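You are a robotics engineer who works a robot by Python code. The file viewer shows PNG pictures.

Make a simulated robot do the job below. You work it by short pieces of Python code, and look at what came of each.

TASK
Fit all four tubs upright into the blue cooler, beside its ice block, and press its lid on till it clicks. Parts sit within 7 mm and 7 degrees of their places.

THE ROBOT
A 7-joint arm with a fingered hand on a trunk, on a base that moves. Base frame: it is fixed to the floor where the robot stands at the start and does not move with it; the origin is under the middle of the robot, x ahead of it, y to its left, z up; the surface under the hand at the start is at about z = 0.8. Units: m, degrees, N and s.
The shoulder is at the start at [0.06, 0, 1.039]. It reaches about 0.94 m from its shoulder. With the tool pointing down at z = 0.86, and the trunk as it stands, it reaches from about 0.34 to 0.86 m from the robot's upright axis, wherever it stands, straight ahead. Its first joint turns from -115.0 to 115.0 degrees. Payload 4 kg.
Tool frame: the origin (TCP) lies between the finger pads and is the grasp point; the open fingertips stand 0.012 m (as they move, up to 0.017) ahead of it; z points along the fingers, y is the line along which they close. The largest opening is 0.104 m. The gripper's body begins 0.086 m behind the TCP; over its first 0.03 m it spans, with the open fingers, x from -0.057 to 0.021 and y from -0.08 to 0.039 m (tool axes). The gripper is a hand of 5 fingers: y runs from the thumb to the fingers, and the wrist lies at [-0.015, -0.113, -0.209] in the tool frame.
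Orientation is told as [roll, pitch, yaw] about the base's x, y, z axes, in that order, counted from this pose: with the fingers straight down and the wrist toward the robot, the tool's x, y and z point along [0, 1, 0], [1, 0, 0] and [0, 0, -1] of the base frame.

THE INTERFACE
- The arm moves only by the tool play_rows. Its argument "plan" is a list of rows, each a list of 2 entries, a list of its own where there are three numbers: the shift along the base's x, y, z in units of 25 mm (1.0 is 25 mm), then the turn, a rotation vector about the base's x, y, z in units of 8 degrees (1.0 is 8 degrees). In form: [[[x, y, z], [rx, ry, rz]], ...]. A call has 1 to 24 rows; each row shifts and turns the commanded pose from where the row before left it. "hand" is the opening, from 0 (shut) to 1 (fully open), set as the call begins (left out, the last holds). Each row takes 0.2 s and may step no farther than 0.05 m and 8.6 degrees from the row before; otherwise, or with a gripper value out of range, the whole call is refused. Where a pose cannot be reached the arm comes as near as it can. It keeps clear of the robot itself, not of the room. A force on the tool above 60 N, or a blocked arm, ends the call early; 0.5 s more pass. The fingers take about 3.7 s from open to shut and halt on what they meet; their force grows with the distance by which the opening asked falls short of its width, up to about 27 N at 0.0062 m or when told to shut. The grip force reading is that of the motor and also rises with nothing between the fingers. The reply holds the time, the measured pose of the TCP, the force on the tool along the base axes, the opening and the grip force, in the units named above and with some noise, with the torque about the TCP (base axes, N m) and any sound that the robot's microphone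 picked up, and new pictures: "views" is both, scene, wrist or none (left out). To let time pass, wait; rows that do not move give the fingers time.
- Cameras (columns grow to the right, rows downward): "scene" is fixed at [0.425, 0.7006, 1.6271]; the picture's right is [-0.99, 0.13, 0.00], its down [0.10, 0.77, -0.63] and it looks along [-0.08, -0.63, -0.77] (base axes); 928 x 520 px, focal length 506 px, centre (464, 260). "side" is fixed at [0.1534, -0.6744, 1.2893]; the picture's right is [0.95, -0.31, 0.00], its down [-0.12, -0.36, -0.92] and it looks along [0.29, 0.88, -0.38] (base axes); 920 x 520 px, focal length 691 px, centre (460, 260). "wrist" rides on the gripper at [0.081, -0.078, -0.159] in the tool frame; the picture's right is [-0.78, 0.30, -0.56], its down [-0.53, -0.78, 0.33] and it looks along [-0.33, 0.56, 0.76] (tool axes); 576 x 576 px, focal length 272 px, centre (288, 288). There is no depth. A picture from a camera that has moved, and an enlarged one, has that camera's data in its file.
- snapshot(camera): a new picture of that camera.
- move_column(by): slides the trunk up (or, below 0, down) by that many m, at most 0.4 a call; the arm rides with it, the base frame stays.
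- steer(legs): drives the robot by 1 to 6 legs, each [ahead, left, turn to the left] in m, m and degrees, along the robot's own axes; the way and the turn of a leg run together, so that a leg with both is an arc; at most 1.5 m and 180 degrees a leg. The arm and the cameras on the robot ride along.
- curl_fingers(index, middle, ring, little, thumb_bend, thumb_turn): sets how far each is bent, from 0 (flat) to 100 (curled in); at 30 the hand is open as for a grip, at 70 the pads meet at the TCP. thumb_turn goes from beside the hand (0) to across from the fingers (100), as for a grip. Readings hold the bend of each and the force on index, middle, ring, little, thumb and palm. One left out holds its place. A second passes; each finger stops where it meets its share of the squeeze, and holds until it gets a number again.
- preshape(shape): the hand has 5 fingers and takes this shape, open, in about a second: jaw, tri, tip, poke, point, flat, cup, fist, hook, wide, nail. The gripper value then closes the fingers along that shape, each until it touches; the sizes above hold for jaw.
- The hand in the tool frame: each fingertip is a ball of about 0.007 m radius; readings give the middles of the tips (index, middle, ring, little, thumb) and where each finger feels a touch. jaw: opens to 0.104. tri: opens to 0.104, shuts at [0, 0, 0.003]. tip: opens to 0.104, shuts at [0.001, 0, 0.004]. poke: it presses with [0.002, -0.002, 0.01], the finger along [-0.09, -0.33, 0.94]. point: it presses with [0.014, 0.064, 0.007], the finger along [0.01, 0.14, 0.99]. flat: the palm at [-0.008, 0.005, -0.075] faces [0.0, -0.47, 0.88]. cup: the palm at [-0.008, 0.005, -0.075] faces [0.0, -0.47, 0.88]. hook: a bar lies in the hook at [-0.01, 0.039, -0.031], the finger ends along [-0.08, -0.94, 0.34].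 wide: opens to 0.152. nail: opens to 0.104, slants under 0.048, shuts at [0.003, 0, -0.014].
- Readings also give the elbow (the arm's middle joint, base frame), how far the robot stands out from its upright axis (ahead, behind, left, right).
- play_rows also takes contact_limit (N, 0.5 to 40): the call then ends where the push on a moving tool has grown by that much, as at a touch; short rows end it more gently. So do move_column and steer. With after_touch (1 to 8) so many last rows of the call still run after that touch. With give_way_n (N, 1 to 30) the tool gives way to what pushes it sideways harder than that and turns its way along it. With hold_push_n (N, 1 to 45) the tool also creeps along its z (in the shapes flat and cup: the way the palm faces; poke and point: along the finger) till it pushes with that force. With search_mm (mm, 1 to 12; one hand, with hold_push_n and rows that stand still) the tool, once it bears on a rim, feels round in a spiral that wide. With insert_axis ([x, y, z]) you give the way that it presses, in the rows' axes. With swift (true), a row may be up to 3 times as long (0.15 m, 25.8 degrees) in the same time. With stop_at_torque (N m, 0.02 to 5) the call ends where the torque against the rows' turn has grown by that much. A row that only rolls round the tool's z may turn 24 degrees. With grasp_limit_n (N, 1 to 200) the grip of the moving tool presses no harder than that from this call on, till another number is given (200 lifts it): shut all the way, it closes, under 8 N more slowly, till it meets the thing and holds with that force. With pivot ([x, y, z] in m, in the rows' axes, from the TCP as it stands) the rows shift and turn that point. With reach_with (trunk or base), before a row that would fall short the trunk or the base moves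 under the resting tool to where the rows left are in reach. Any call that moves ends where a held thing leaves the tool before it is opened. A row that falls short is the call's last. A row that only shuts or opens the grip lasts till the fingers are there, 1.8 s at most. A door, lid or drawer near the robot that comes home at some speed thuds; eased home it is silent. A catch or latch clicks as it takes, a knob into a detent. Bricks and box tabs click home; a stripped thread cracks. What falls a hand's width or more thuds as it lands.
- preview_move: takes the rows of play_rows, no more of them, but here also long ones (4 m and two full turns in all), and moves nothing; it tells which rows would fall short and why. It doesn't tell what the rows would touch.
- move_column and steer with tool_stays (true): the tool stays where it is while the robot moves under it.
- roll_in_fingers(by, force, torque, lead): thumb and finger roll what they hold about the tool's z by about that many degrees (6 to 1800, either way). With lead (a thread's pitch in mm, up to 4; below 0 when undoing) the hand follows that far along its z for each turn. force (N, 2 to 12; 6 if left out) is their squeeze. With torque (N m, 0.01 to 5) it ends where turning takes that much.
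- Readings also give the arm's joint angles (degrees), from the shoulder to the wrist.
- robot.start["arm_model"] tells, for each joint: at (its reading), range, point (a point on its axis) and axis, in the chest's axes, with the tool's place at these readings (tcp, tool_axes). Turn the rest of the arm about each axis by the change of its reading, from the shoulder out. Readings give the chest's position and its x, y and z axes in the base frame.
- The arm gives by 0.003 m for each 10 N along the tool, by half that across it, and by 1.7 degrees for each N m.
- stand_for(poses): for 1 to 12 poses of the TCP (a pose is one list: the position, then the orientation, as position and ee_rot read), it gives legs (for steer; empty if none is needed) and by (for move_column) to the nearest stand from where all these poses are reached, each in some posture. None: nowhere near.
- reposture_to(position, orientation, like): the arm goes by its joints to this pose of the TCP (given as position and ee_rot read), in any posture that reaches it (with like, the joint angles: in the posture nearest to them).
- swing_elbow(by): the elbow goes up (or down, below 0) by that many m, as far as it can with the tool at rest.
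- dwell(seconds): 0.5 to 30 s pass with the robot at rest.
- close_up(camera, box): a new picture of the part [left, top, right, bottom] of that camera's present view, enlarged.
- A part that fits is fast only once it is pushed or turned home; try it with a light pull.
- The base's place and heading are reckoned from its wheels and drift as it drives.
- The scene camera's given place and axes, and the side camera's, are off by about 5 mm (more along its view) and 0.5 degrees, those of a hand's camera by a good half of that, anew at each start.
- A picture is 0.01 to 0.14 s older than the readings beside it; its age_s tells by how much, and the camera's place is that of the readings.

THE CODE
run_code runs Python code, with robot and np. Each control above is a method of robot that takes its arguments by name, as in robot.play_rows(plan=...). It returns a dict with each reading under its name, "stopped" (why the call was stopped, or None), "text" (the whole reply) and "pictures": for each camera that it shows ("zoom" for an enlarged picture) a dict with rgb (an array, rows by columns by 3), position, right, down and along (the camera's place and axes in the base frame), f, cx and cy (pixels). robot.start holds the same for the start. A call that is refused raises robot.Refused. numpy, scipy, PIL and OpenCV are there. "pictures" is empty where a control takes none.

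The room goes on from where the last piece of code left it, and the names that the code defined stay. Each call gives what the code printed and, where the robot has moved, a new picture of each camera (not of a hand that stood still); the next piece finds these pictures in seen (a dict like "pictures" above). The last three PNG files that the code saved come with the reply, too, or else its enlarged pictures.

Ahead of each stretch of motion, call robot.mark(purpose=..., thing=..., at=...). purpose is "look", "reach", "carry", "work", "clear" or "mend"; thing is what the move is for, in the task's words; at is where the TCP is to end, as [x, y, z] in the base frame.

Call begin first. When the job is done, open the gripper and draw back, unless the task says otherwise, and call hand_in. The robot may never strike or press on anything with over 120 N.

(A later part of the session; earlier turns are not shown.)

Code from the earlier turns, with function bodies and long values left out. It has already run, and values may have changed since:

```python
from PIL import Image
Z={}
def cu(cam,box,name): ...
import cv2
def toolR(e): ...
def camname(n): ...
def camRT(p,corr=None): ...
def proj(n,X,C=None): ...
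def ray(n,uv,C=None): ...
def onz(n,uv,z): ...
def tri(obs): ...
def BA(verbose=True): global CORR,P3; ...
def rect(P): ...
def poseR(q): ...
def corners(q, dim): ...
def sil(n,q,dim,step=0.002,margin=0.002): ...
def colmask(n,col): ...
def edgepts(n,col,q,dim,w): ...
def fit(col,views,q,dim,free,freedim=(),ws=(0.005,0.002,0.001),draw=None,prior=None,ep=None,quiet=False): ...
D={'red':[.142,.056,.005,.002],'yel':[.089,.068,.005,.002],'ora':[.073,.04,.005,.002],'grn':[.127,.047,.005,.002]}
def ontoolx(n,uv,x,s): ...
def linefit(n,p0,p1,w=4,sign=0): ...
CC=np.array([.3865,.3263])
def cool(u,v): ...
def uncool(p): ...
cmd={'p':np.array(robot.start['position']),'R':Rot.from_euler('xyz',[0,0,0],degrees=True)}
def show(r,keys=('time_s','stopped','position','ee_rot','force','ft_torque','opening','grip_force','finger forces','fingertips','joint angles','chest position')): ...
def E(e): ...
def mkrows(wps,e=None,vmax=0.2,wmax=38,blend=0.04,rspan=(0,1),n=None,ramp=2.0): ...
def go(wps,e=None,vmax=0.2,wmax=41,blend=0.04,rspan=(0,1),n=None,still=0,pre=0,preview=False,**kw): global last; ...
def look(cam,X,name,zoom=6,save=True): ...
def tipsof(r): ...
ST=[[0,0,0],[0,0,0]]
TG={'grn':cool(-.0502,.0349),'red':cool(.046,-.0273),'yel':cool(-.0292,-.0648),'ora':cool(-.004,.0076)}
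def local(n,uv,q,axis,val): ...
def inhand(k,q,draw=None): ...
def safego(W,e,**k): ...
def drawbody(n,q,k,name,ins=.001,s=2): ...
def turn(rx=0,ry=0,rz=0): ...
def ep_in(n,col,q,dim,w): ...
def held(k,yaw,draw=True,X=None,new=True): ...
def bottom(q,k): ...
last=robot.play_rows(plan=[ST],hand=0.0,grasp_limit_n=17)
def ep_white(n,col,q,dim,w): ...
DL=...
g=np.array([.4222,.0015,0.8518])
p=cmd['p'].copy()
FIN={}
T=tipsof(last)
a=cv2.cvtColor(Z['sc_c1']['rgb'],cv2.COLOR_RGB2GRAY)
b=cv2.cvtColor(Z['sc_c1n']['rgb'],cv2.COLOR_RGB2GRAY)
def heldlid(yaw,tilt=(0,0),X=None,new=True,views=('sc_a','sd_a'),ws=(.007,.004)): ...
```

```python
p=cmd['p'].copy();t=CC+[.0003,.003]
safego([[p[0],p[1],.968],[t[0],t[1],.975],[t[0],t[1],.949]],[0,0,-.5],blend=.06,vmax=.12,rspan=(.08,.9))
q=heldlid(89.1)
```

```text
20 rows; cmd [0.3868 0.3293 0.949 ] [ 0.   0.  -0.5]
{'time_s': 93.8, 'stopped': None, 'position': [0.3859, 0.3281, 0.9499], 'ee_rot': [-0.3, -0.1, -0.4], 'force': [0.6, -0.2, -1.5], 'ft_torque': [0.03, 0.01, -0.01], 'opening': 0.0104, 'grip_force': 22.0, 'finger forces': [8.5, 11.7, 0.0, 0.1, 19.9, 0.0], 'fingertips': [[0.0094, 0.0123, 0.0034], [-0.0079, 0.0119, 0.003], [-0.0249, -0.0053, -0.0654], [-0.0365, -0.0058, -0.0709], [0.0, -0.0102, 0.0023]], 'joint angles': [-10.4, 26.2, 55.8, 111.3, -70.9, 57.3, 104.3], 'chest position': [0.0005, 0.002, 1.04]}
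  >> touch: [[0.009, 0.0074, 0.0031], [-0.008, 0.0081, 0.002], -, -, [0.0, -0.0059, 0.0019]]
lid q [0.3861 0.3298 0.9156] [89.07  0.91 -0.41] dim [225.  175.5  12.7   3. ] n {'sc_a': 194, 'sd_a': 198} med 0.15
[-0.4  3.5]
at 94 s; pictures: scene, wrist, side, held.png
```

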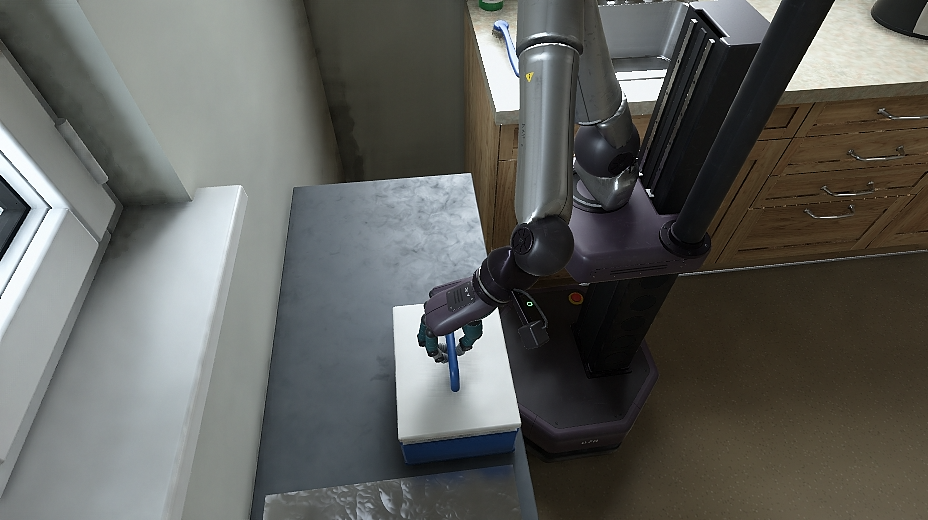

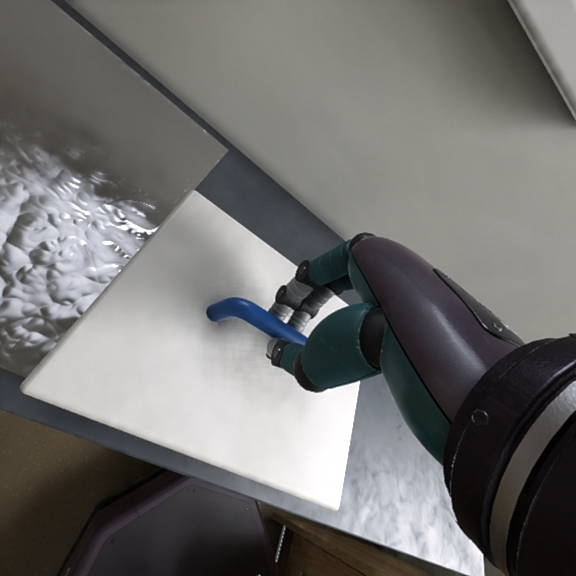

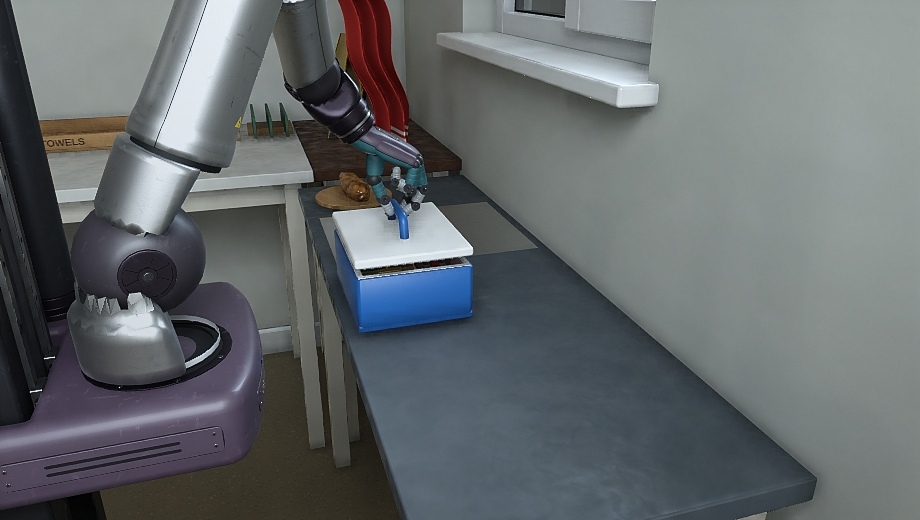

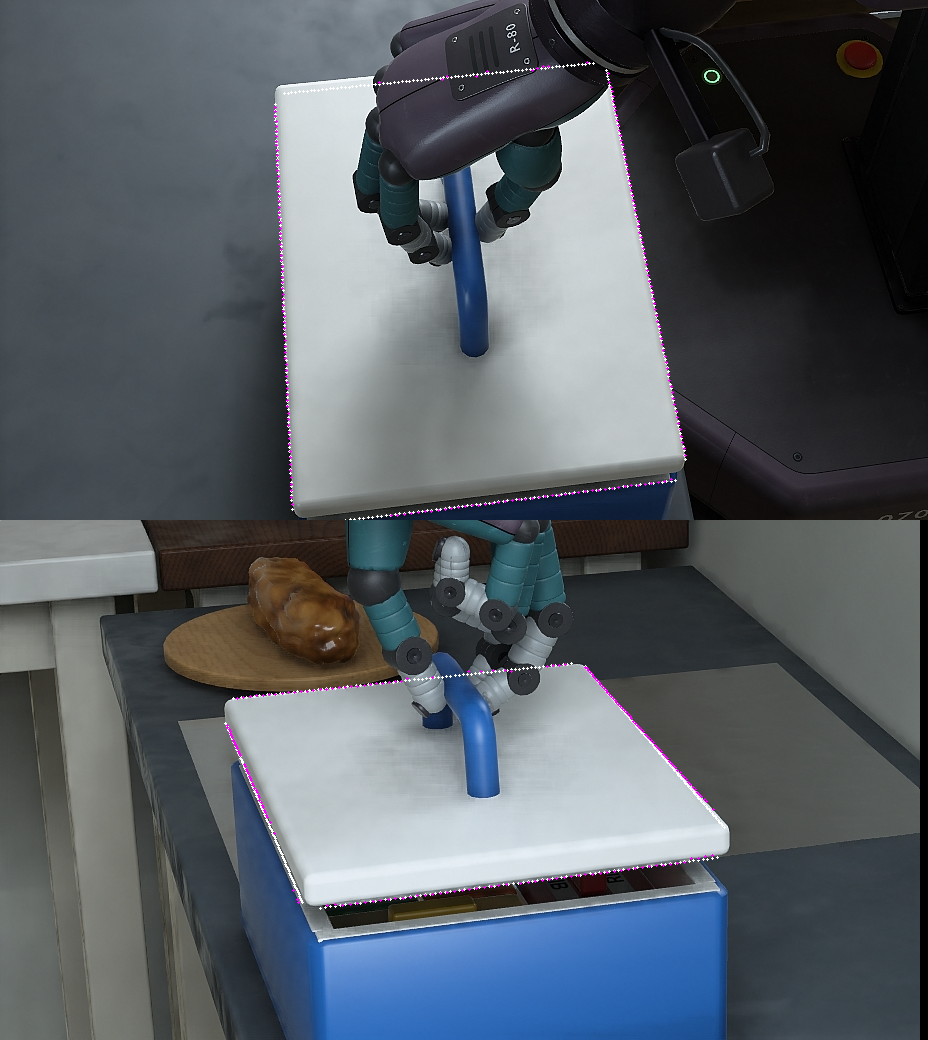

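```python
look('scene',[.386,.335,.912],'sc_a',3.2,False)
q=heldlid(89.1,X=[.3858,.3272,.917],new=False,ws=(.002,))
```

```text
lid q [0.3862 0.3266 0.9168] [89.18  0.76 -0.25] dim [225.  175.5  12.7   3. ] n {'sc_a': 206, 'sd_a': 230} med 0.14
[-0.3  0.3]
at 94 s; pictures: held.png
```

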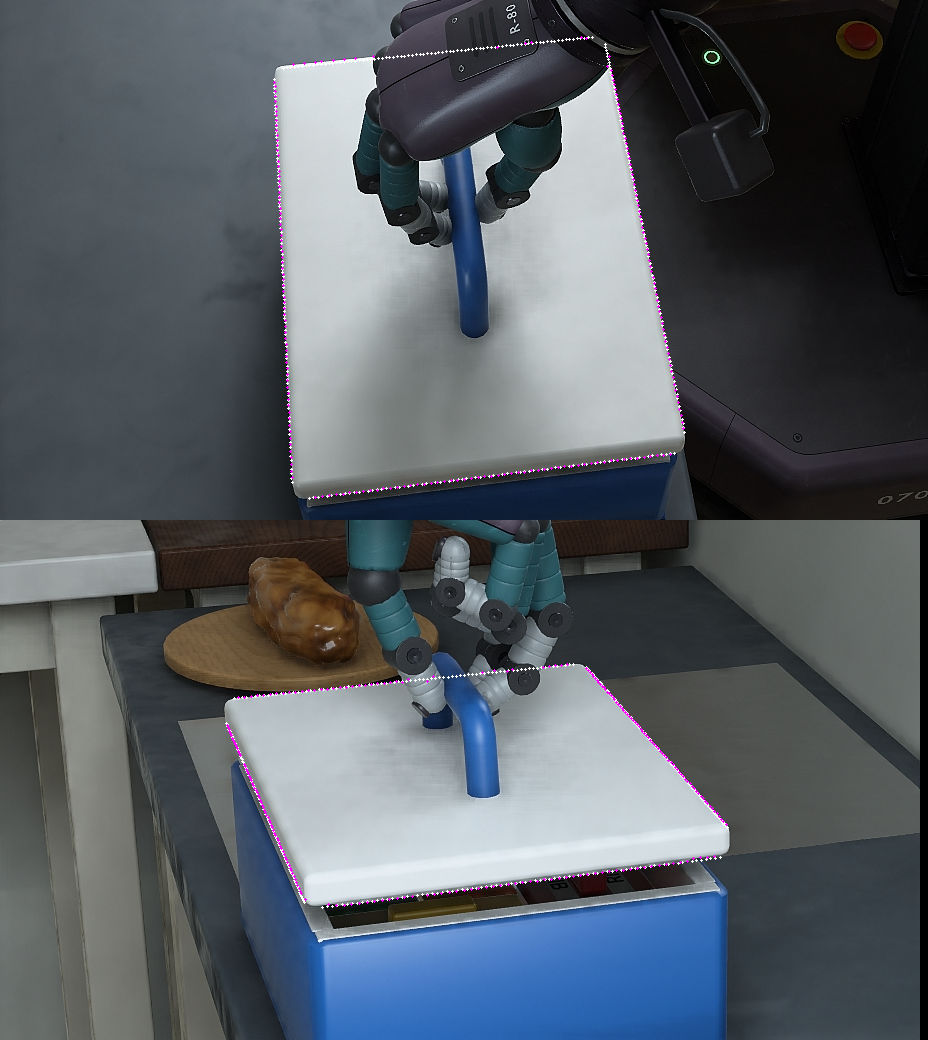

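```python
p=cmd['p']+[.0002,0,-.0172];Rk=turn(-.55,0.1,0)
go([p],Rk,vmax=.02,rspan=(0,.5),contact_limit=8,still=2);print(last.get('mean force'))
if last['stopped']: cmd['p']=np.array([p[0],p[1],last['position'][2]-.001]);cmd['R']=Rk
q=heldlid(89.1,X=np.array(last['position'])+[.0003,-.0015,-.033],ws=(.002,))
```

```text
9 rows; cmd [0.387  0.3293 0.9318] [-0.55  0.1  -0.5 ]
{'time_s': 95.7, 'stopped': None, 'position': [0.385, 0.3287, 0.9347], 'ee_rot': [-0.6, -0.2, -0.3], 'force': [0.2, 1.7, 4.8], 'ft_torque': [0.07, -0.01, 0.09], 'opening': 0.0099, 'grip_force': 21.6, 'finger forces': [8.3, 11.6, 0.1, 0.1, 20.2, 0.0], 'fingertips': [[0.0095, 0.0113, 0.0044], [-0.0106, 0.0123, 0.0019], [-0.0249, -0.0053, -0.0654], [-0.0365, -0.0058, -0.0709], [0.0, -0.0102, 0.0023]], 'joint angles': [-12.1, 28.1, 54.0, 111.8, -73.3, 57.1, 106.6], 'chest position': [0.0003, 0.002, 1.0401]}
  >> touch: [[0.0089, 0.0078, 0.0033], [-0.0116, 0.0079, 0.0017], -, -, [-0.0005, -0.006, 0.0029]]
[0.29, 1.68, 4.61]
lid q [0.3863 0.3261 0.9026] [ 8.888e+01  6.700e-01 -5.000e-02] dim [225.  175.5  12.7   3. ] n {'sc_a': 192, 'sd_a': 236} med 0.14
[-0.2 -0.2]
at 96 s; pictures: scene, wrist, side, held.png
```

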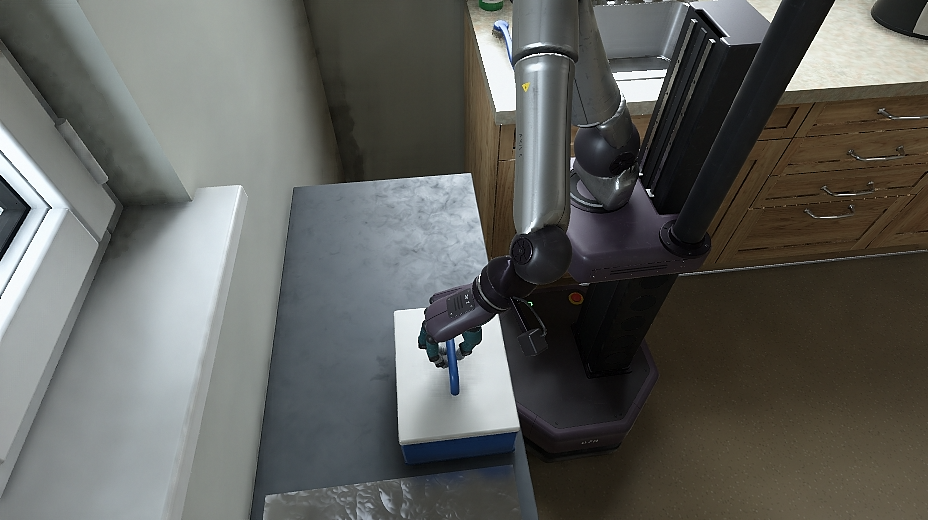

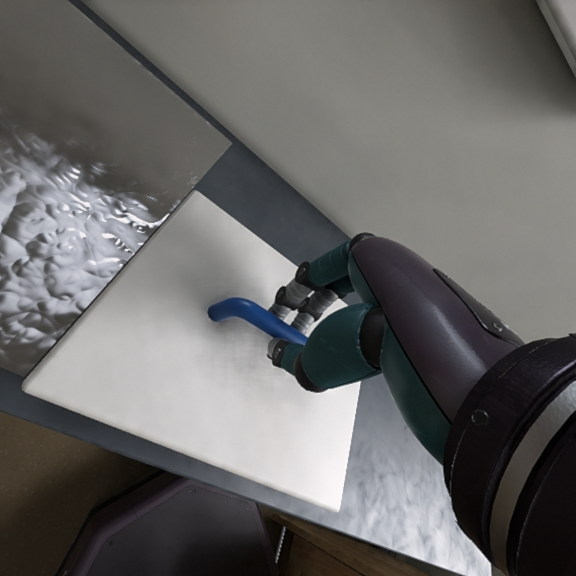

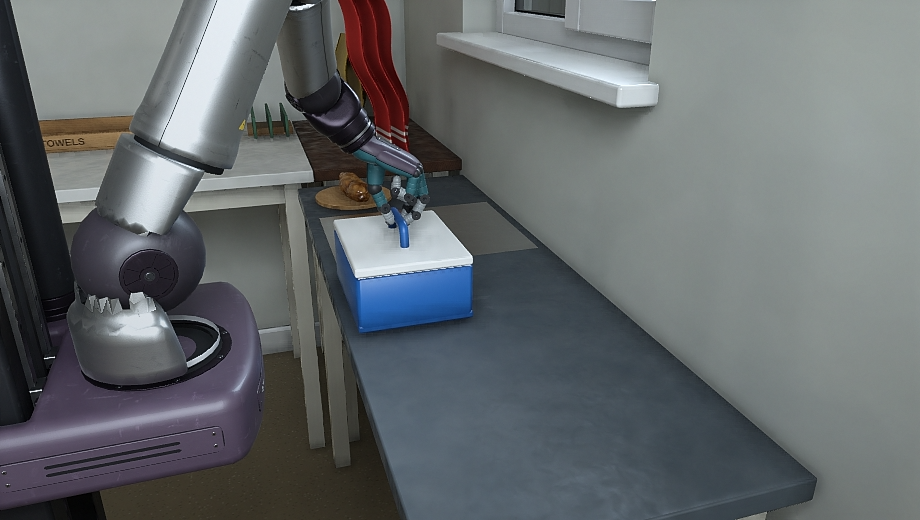

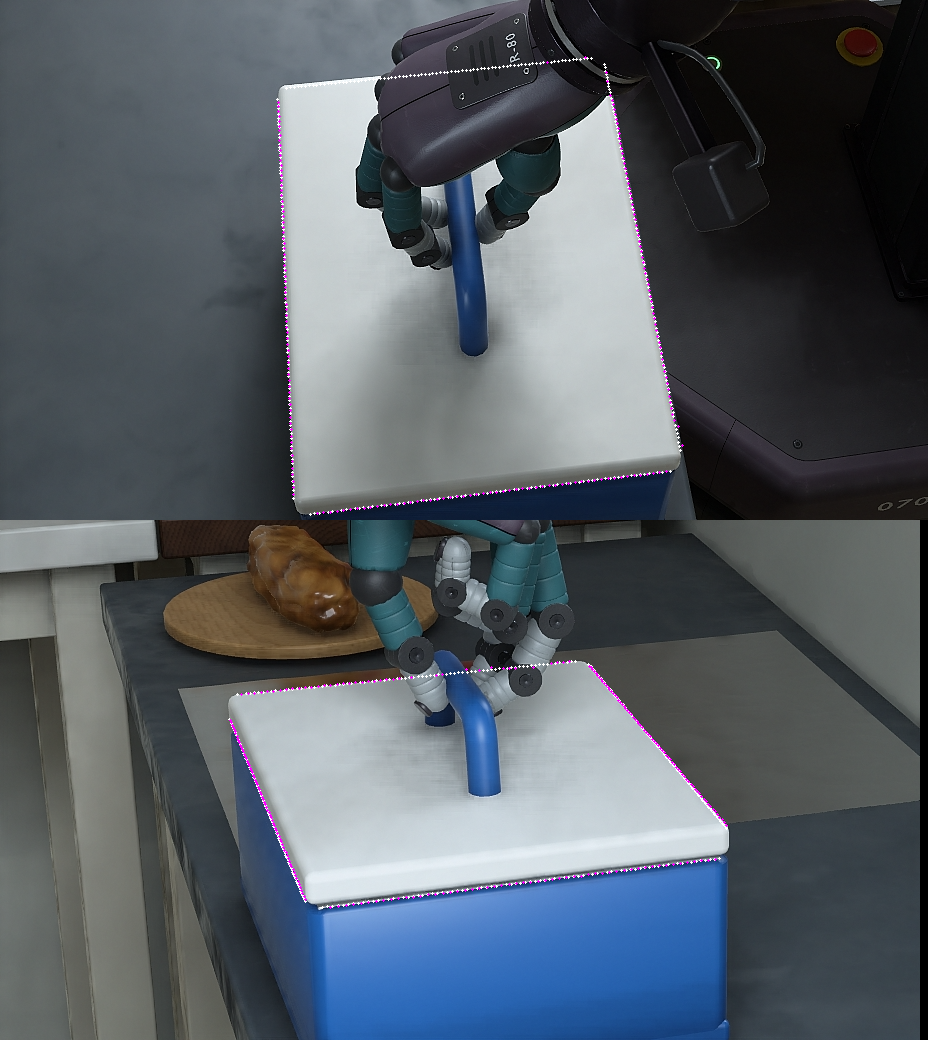

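```python
look('side',[.385,.215,.89],'sd_pre',6)
robot.mark(purpose='work',thing='cooler lid',at=[*CC,0.931])
last=robot.play_rows(plan=[ST]*7,hold_push_n=22,grasp_limit_n=27);show(last);print(last['text'])
look('side',[.385,.215,.89],'sd_post',6)
q=heldlid(89.1,X=[.3863,.3261,.902],ws=(.002,))
```

```text
{'time_s': 97.8, 'stopped': None, 'position': [0.3822, 0.3269, 0.9149], 'ee_rot': [-0.5, -0.4, -0.1], 'force': [-8.5, -1.6, 5.2], 'ft_torque': [0.14, -0.2, 0.04], 'opening': 0.0026, 'grip_force': 27.6, 'finger forces': [0.9, 1.6, 0.0, 0.0, 0.1, 0.1], 'fingertips': [[0.0097, 0.0069, 0.0034], [-0.0082, -0.0016, -0.0018], [-0.0249, -0.0053, -0.0654], [-0.0365, -0.0058, -0.0709], [0.0025, 0.0016, -0.0021]], 'joint angles': [-14.1, 30.1, 51.8, 113.3, -76.9, 56.2, 110.7], 'chest position': [-0.0005, 0.0012, 1.039]}
  >> touch: [[0.0102, 0.0115, -0.0169], [-0.0043, 0.0111, -0.0155], -, -, -]
time_s: 97.8
position: [0.3822, 0.3269, 0.9149]
ee_rot: [-0.5, -0.4, -0.1]
force: [-8.5, -1.6, 5.2]
mean force: [-3.67, 0.45, 4.66]
ft_torque: [0.14, -0.2, 0.04]
opening: 0.0026
grip_force: 27.6
shape: tri
bend: [70.0, 74.0, 100.0, 100.0, 71.0, 100.0]
finger forces: [0.9, 1.6, 0.0, 0.0, 0.1, 0.1]
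fingertips: [[0.0097, 0.0069, 0.0034], [-0.0082, -0.0016, -0.0018], [-0.0249, -0.0053, -0.0654], [-0.0365, -0.0058, -0.0709], [0.0025, 0.0016, -0.0021]]
touch: [[0.0102, 0.0115, -0.0169], [-0.0043, 0.0111, -0.0155], -, -, -]
joint angles: [-14.1, 30.1, 51.8, 113.3, -76.9, 56.2, 110.7]
elbow: [0.2328, 0.0436, 1.3454]
joints allow a turn about the tool's z of: [150.0, -250.0]
trunk travel left (down, up): [-0.62, 0.37]
robot x, y, heading: [0.002, -0.0003, 0.3]
stands out: [0.428, 0.276, 0.369, 0.276]
chest position: [-0.0005, 0.0012, 1.039]
chest axes: [[1.0, 0.0002, 0.0003], [-0.0002, 1.0, -0.001], [-0.0003, 0.001, 1.0]]
lid q [0.3874 0.3265 0.9024] [8.918e+01 6.900e-01 4.000e-02] dim [225.  175.5  12.7   3. ] n {'sc_a': 194, 'sd_a': 228} med 0.13
[0.9 0.2]
at 98 s; pictures: scene, wrist, side, sd_pre.png, sd_post.png, held.png
```

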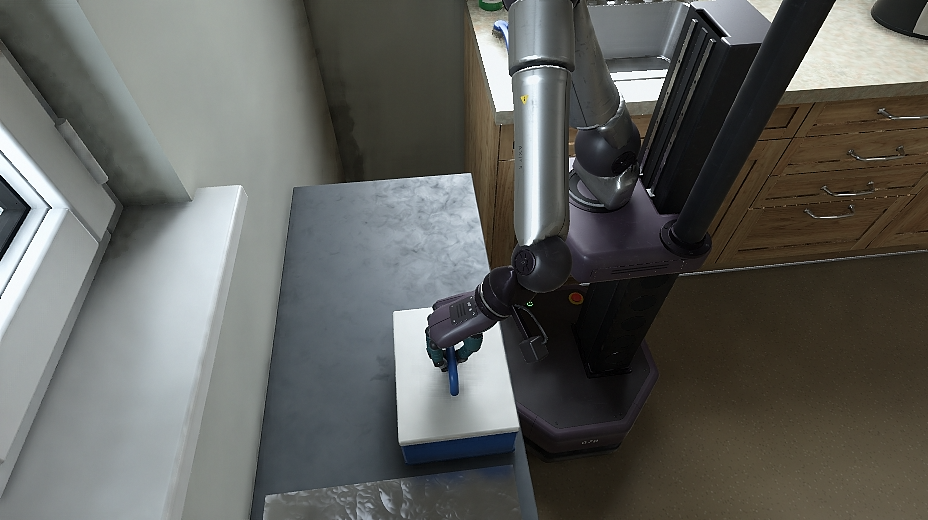

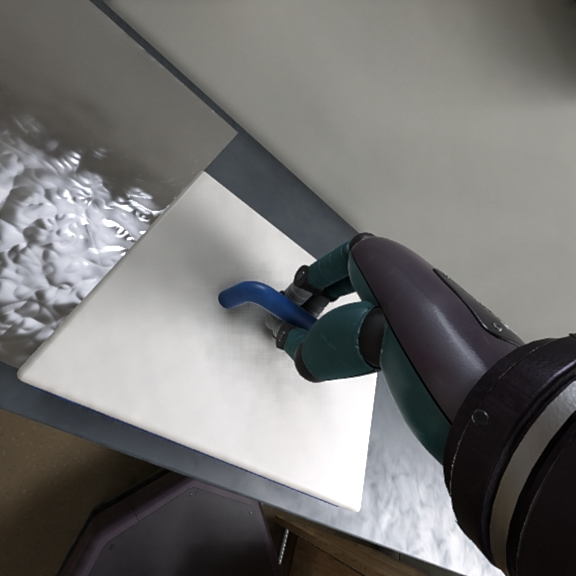

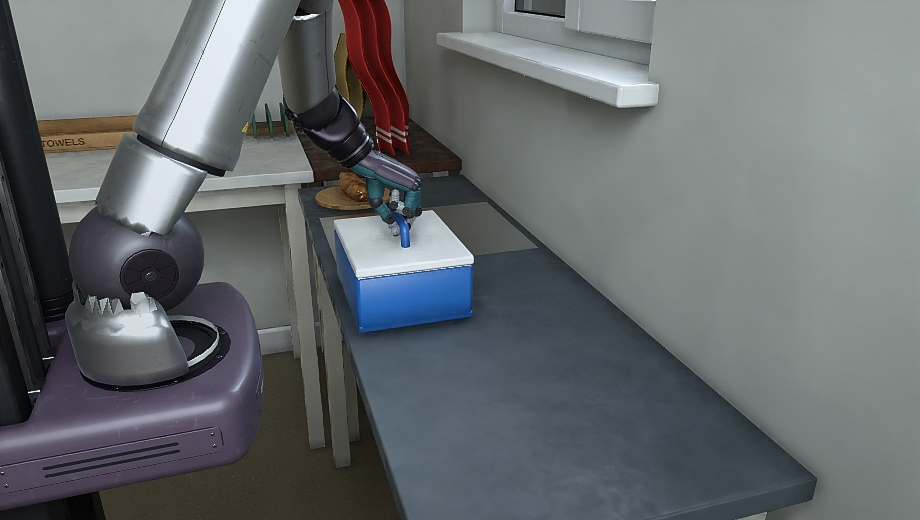

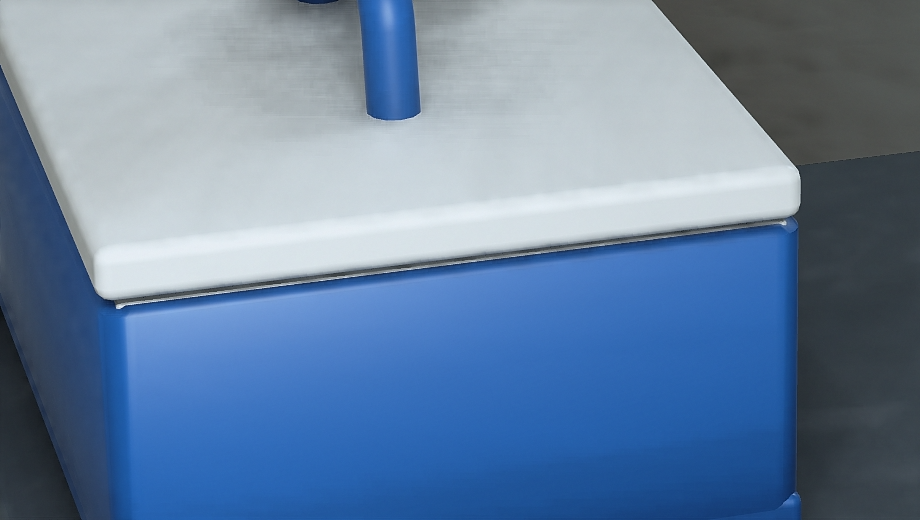

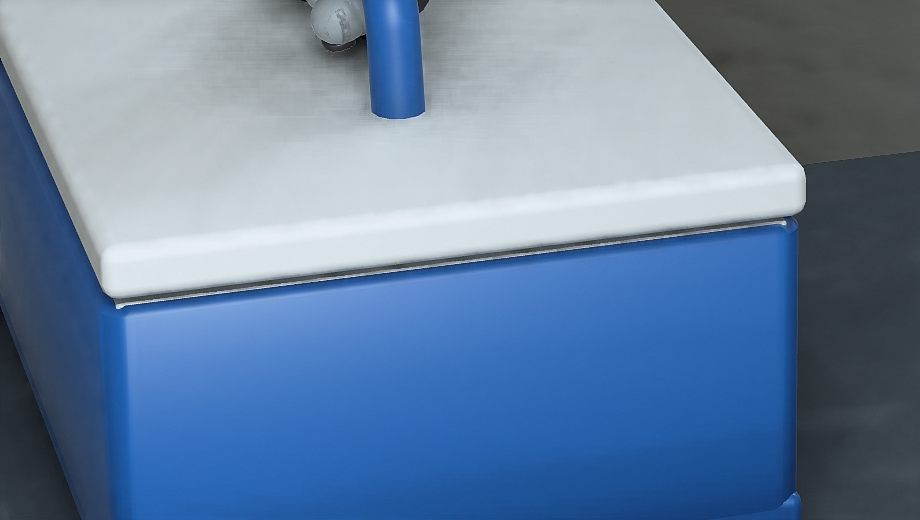

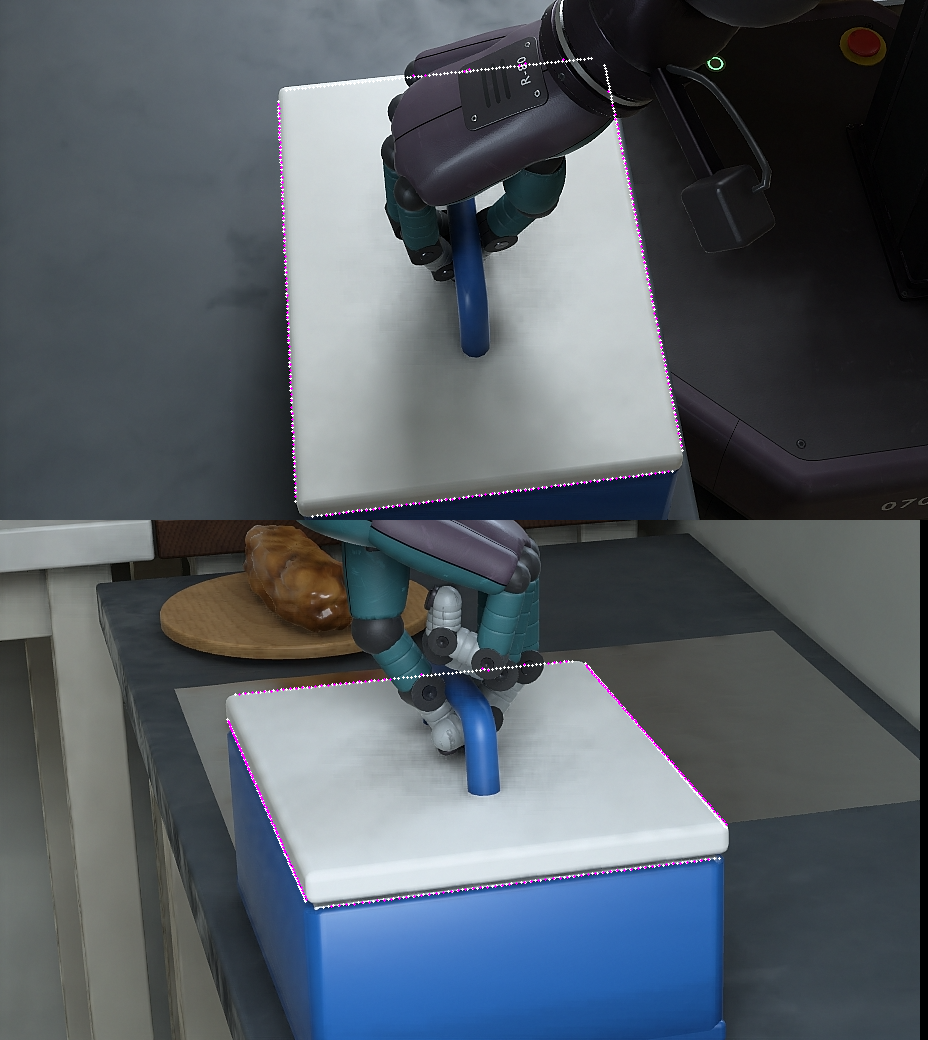

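```python
robot.mark(purpose='work',thing='cooler lid',at=[*CC,0.910])
last=robot.play_rows(plan=[[[0,0,.003/.025],[0,0,0]]]+[ST]*5,hand=0.3);show(last);print(last.get('mean force'))
look('side',[.385,.30,.90],'sd_post',4.5)
q=heldlid(89.1,X=[.3868,.3261,.903],ws=(.0015,))
```

```text
{'time_s': 99.6, 'stopped': None, 'position': [0.3851, 0.3264, 0.9163], 'ee_rot': [-0.9, -0.1, -0.7], 'force': [0.0, 0.0, -0.2], 'ft_torque': [0.02, -0.01, -0.02], 'opening': 0.0297, 'grip_force': 0.0, 'finger forces': [0.4, 0.0, 0.0, 0.0, 0.0, 0.0], 'fingertips': [[0.0081, 0.0235, 0.0029], [-0.0084, 0.0166, 0.0024], [-0.0247, -0.0063, -0.0573], [-0.0366, -0.008, -0.0642], [0.0015, -0.0129, 0.001]], 'joint angles': [-14.1, 30.3, 51.8, 112.6, -76.0, 56.7, 109.7], 'chest position': [0.0009, 0.0015, 1.0391]}
  >> touch: [[0.0132, 0.0233, 0.0114], -, -, -, -]
[-0.37, -0.04, 1.24]
lid q [0.3869 0.3266 0.9025] [ 8.902e+01  7.400e-01 -3.000e-02] dim [225.  175.5  12.7   3. ] n {'sc_a': 187, 'sd_a': 228} med 0.14
[0.4 0.3]
at 100 s; pictures: scene, wrist, side, sd_post.png, held.png
```

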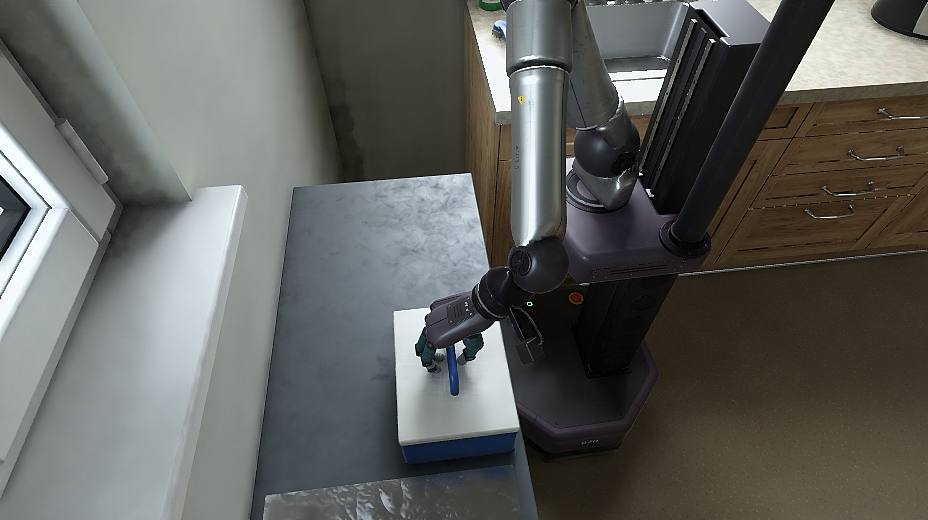

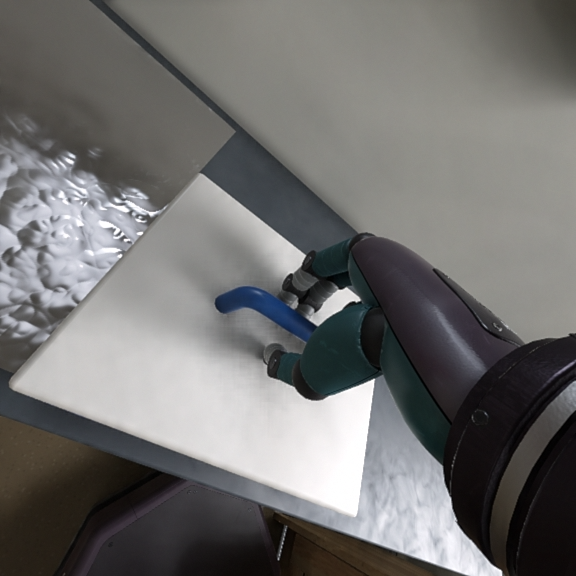

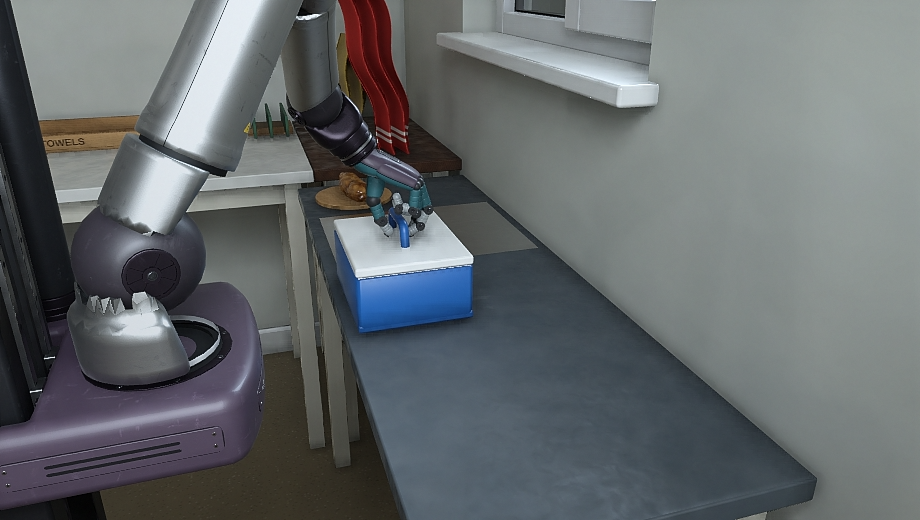

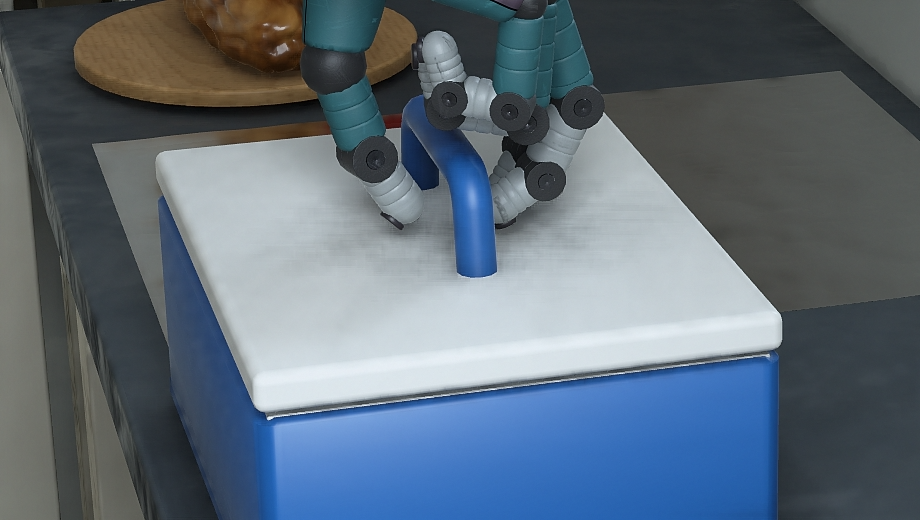

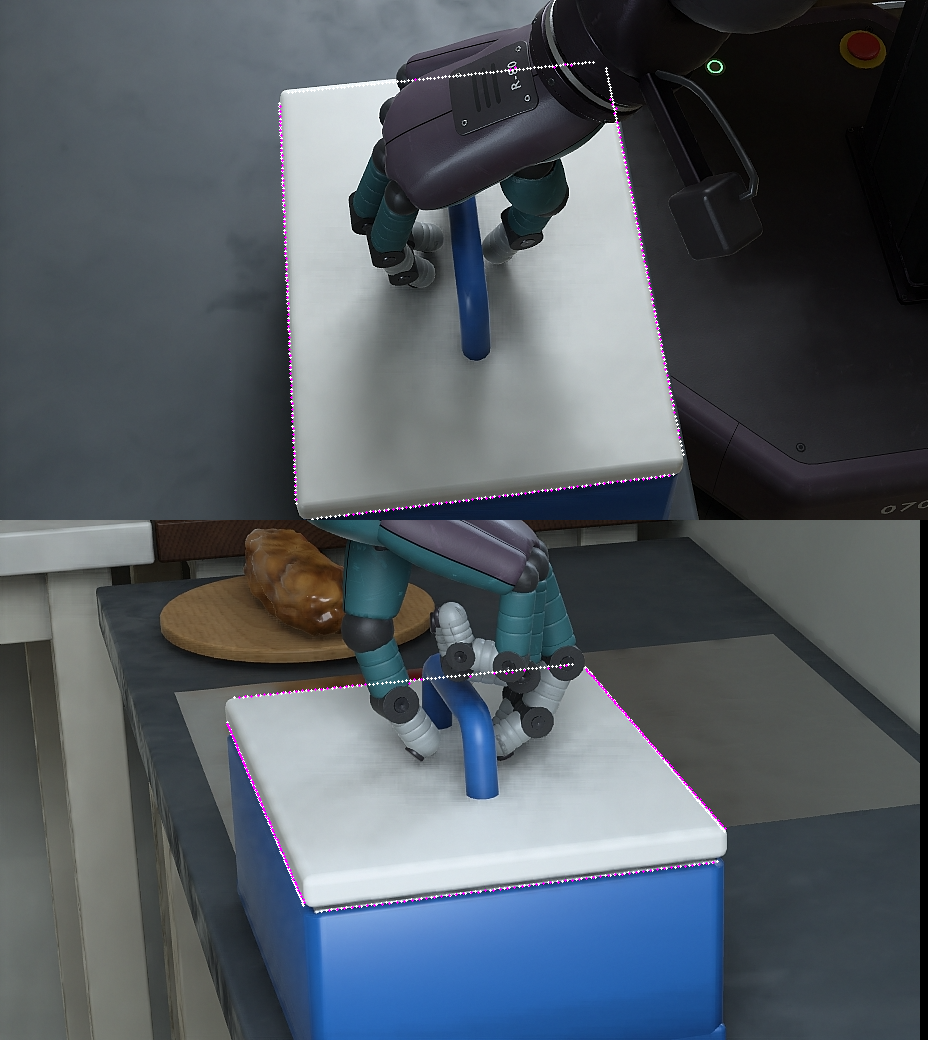

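```python
last=robot.play_rows(plan=[ST]*8,hold_push_n=26);show(last);print(last['text'])
look('side',[.385,.215,.89],'sd_post',6)
q=heldlid(89.1,X=[.3868,.3261,.902],ws=(.0015,))
```

```text
{'time_s': 101.9, 'stopped': None, 'position': [0.3863, 0.3266, 0.9138], 'ee_rot': [-0.4, -0.1, -0.5], 'force': [-0.9, -1.3, 24.6], 'ft_torque': [0.11, 0.13, 0.03], 'opening': 0.0307, 'grip_force': 0.1, 'finger forces': [10.1, 0.0, 0.0, 0.1, 14.7, 0.1], 'fingertips': [[0.0089, 0.0226, 0.0039], [-0.0091, 0.0212, 0.004], [-0.0242, -0.0069, -0.0554], [-0.0362, -0.0082, -0.0619], [-0.0011, -0.0224, 0.0031]], 'joint angles': [-14.2, 30.5, 51.4, 112.5, -76.6, 56.1, 110.2], 'chest position': [-0.0007, 0.0007, 1.0402]}
  >> touch: [[0.012, 0.0233, 0.0118], -, -, -, [0.0029, -0.0262, 0.0117]]
  >> heard: snap
time_s: 101.9
position: [0.3863, 0.3266, 0.9138]
ee_rot: [-0.4, -0.1, -0.5]
force: [-0.9, -1.3, 24.6]
mean force: [-1.12, -1.61, 21.93]
ft_torque: [0.11, 0.13, 0.03]
opening: 0.0307
grip_force: 0.1
shape: tri
bend: [58.0, 59.0, 95.0, 96.0, 58.0, 100.0]
finger forces: [10.1, 0.0, 0.0, 0.1, 14.7, 0.1]
fingertips: [[0.0089, 0.0226, 0.0039], [-0.0091, 0.0212, 0.004], [-0.0242, -0.0069, -0.0554], [-0.0362, -0.0082, -0.0619], [-0.0011, -0.0224, 0.0031]]
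touch: [[0.012, 0.0233, 0.0118], -, -, -, [0.0029, -0.0262, 0.0117]]
joint angles: [-14.2, 30.5, 51.4, 112.5, -76.6, 56.1, 110.2]
elbow: [0.2295, 0.045, 1.3447]
joints allow a turn about the tool's z of: [160.0, -250.0]
trunk travel left (down, up): [-0.621, 0.369]
robot x, y, heading: [0.0021, -0.0003, 0.3]
stands out: [0.446, 0.276, 0.369, 0.276]
chest position: [-0.0007, 0.0007, 1.0402]
chest axes: [[1.0, 0.0, 0.0002], [0.0, 1.0, -0.0002], [-0.0002, 0.0002, 1.0]]
heard: snap
lid q [0.3865 0.3265 0.9019] [8.904e+01 3.800e-01 1.000e-02] dim [225.  175.5  12.7   3. ] n {'sc_a': 207, 'sd_a': 224} med 0.13
[0.  0.2]
at 102 s; pictures: scene, wrist, side, sd_post.png, held.png
```

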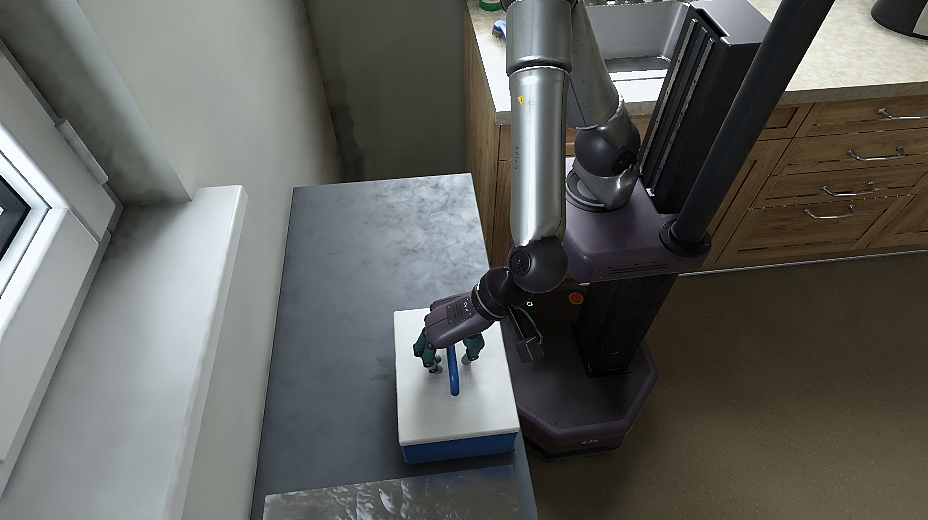

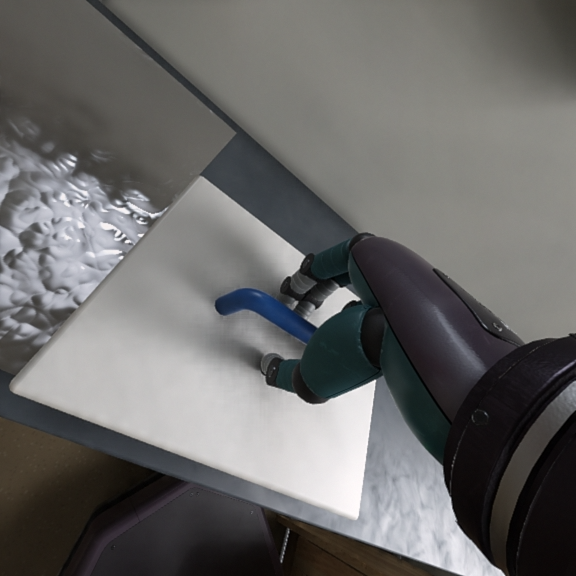

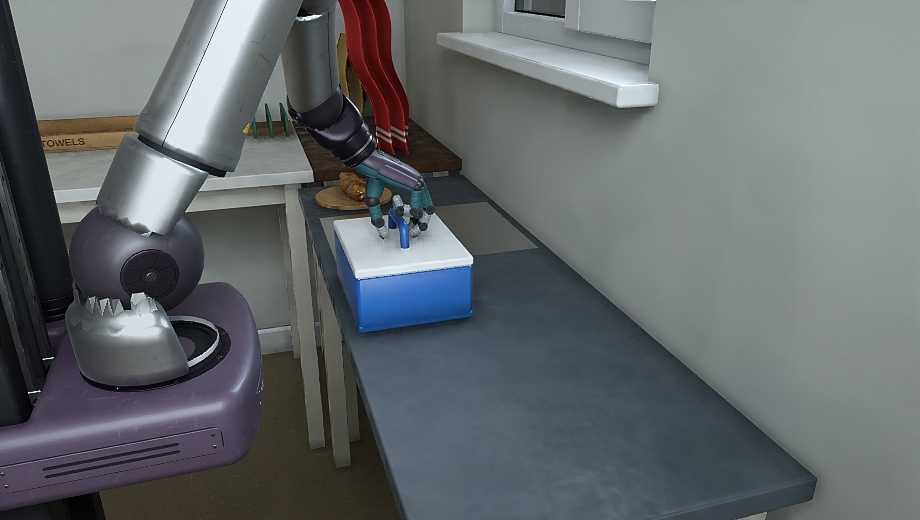

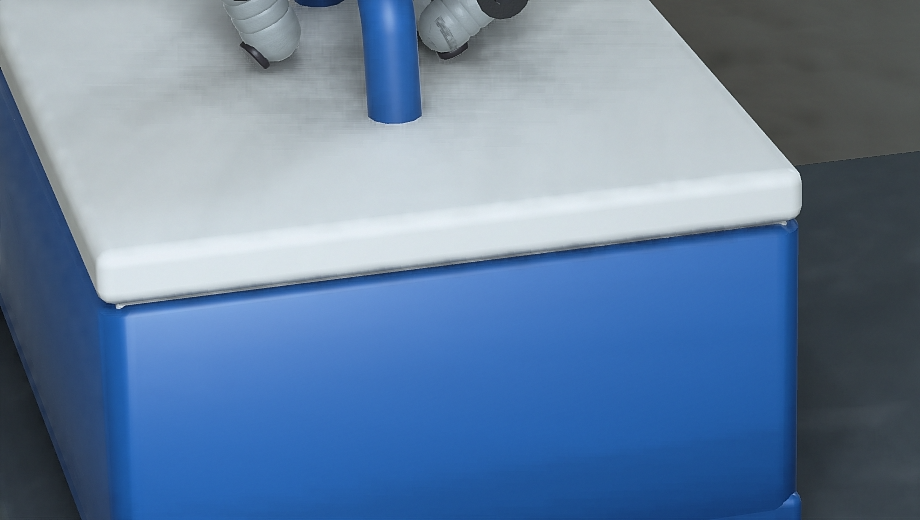

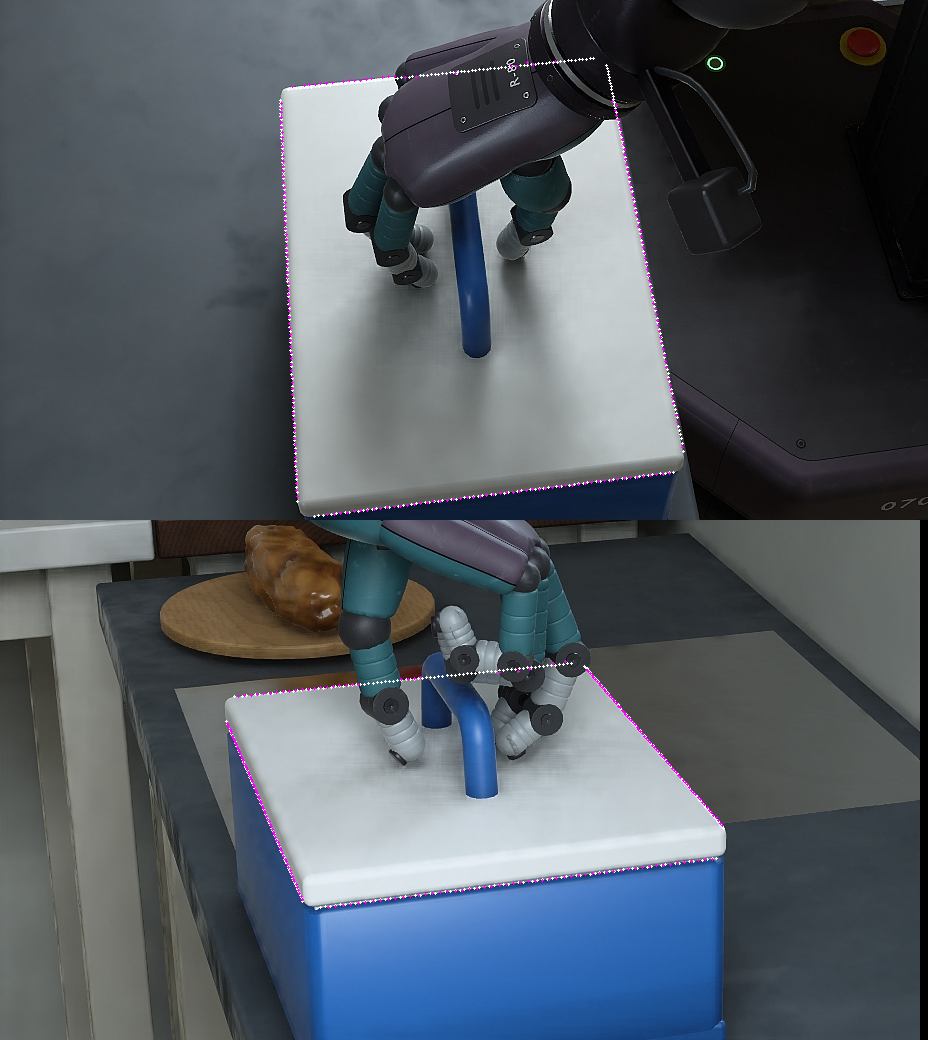

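```python
robot.mark(purpose='work',thing='cooler lid',at=[*CC,0.936])
last=robot.play_rows(plan=[[[0,0,d/25],[0,0,0]] for d in (5,9,8.5,4.5)],hand=0.24);show(last)
look('side',[.385,.215,.89],'sd_pre',6)
```

```text
{'time_s': 103.0, 'stopped': 'stopped in row 4: the held thing left the tool; the commanded pose is now the measured one', 'position': [0.3863, 0.3259, 0.9283], 'ee_rot': [-0.4, -0.1, -0.5], 'force': [-0.5, -0.7, 0.1], 'ft_torque': [0.01, 0.01, 0.01], 'opening': 0.0231, 'grip_force': 0.0, 'finger forces': [0.1, 0.0, 0.0, 0.0, 0.0, 0.0], 'fingertips': [[0.0075, 0.0194, 0.0042], [-0.0085, 0.0195, 0.0031], [-0.0242, -0.0069, -0.0554], [-0.0362, -0.0082, -0.0619], [0.0007, -0.0249, 0.0042]], 'joint angles': [-13.3, 28.2, 52.3, 112.5, -73.9, 56.0, 107.9], 'chest position': [0.001, 0.0013, 1.0408]}
at 103 s; pictures: scene, wrist, side, sd_pre.png
```

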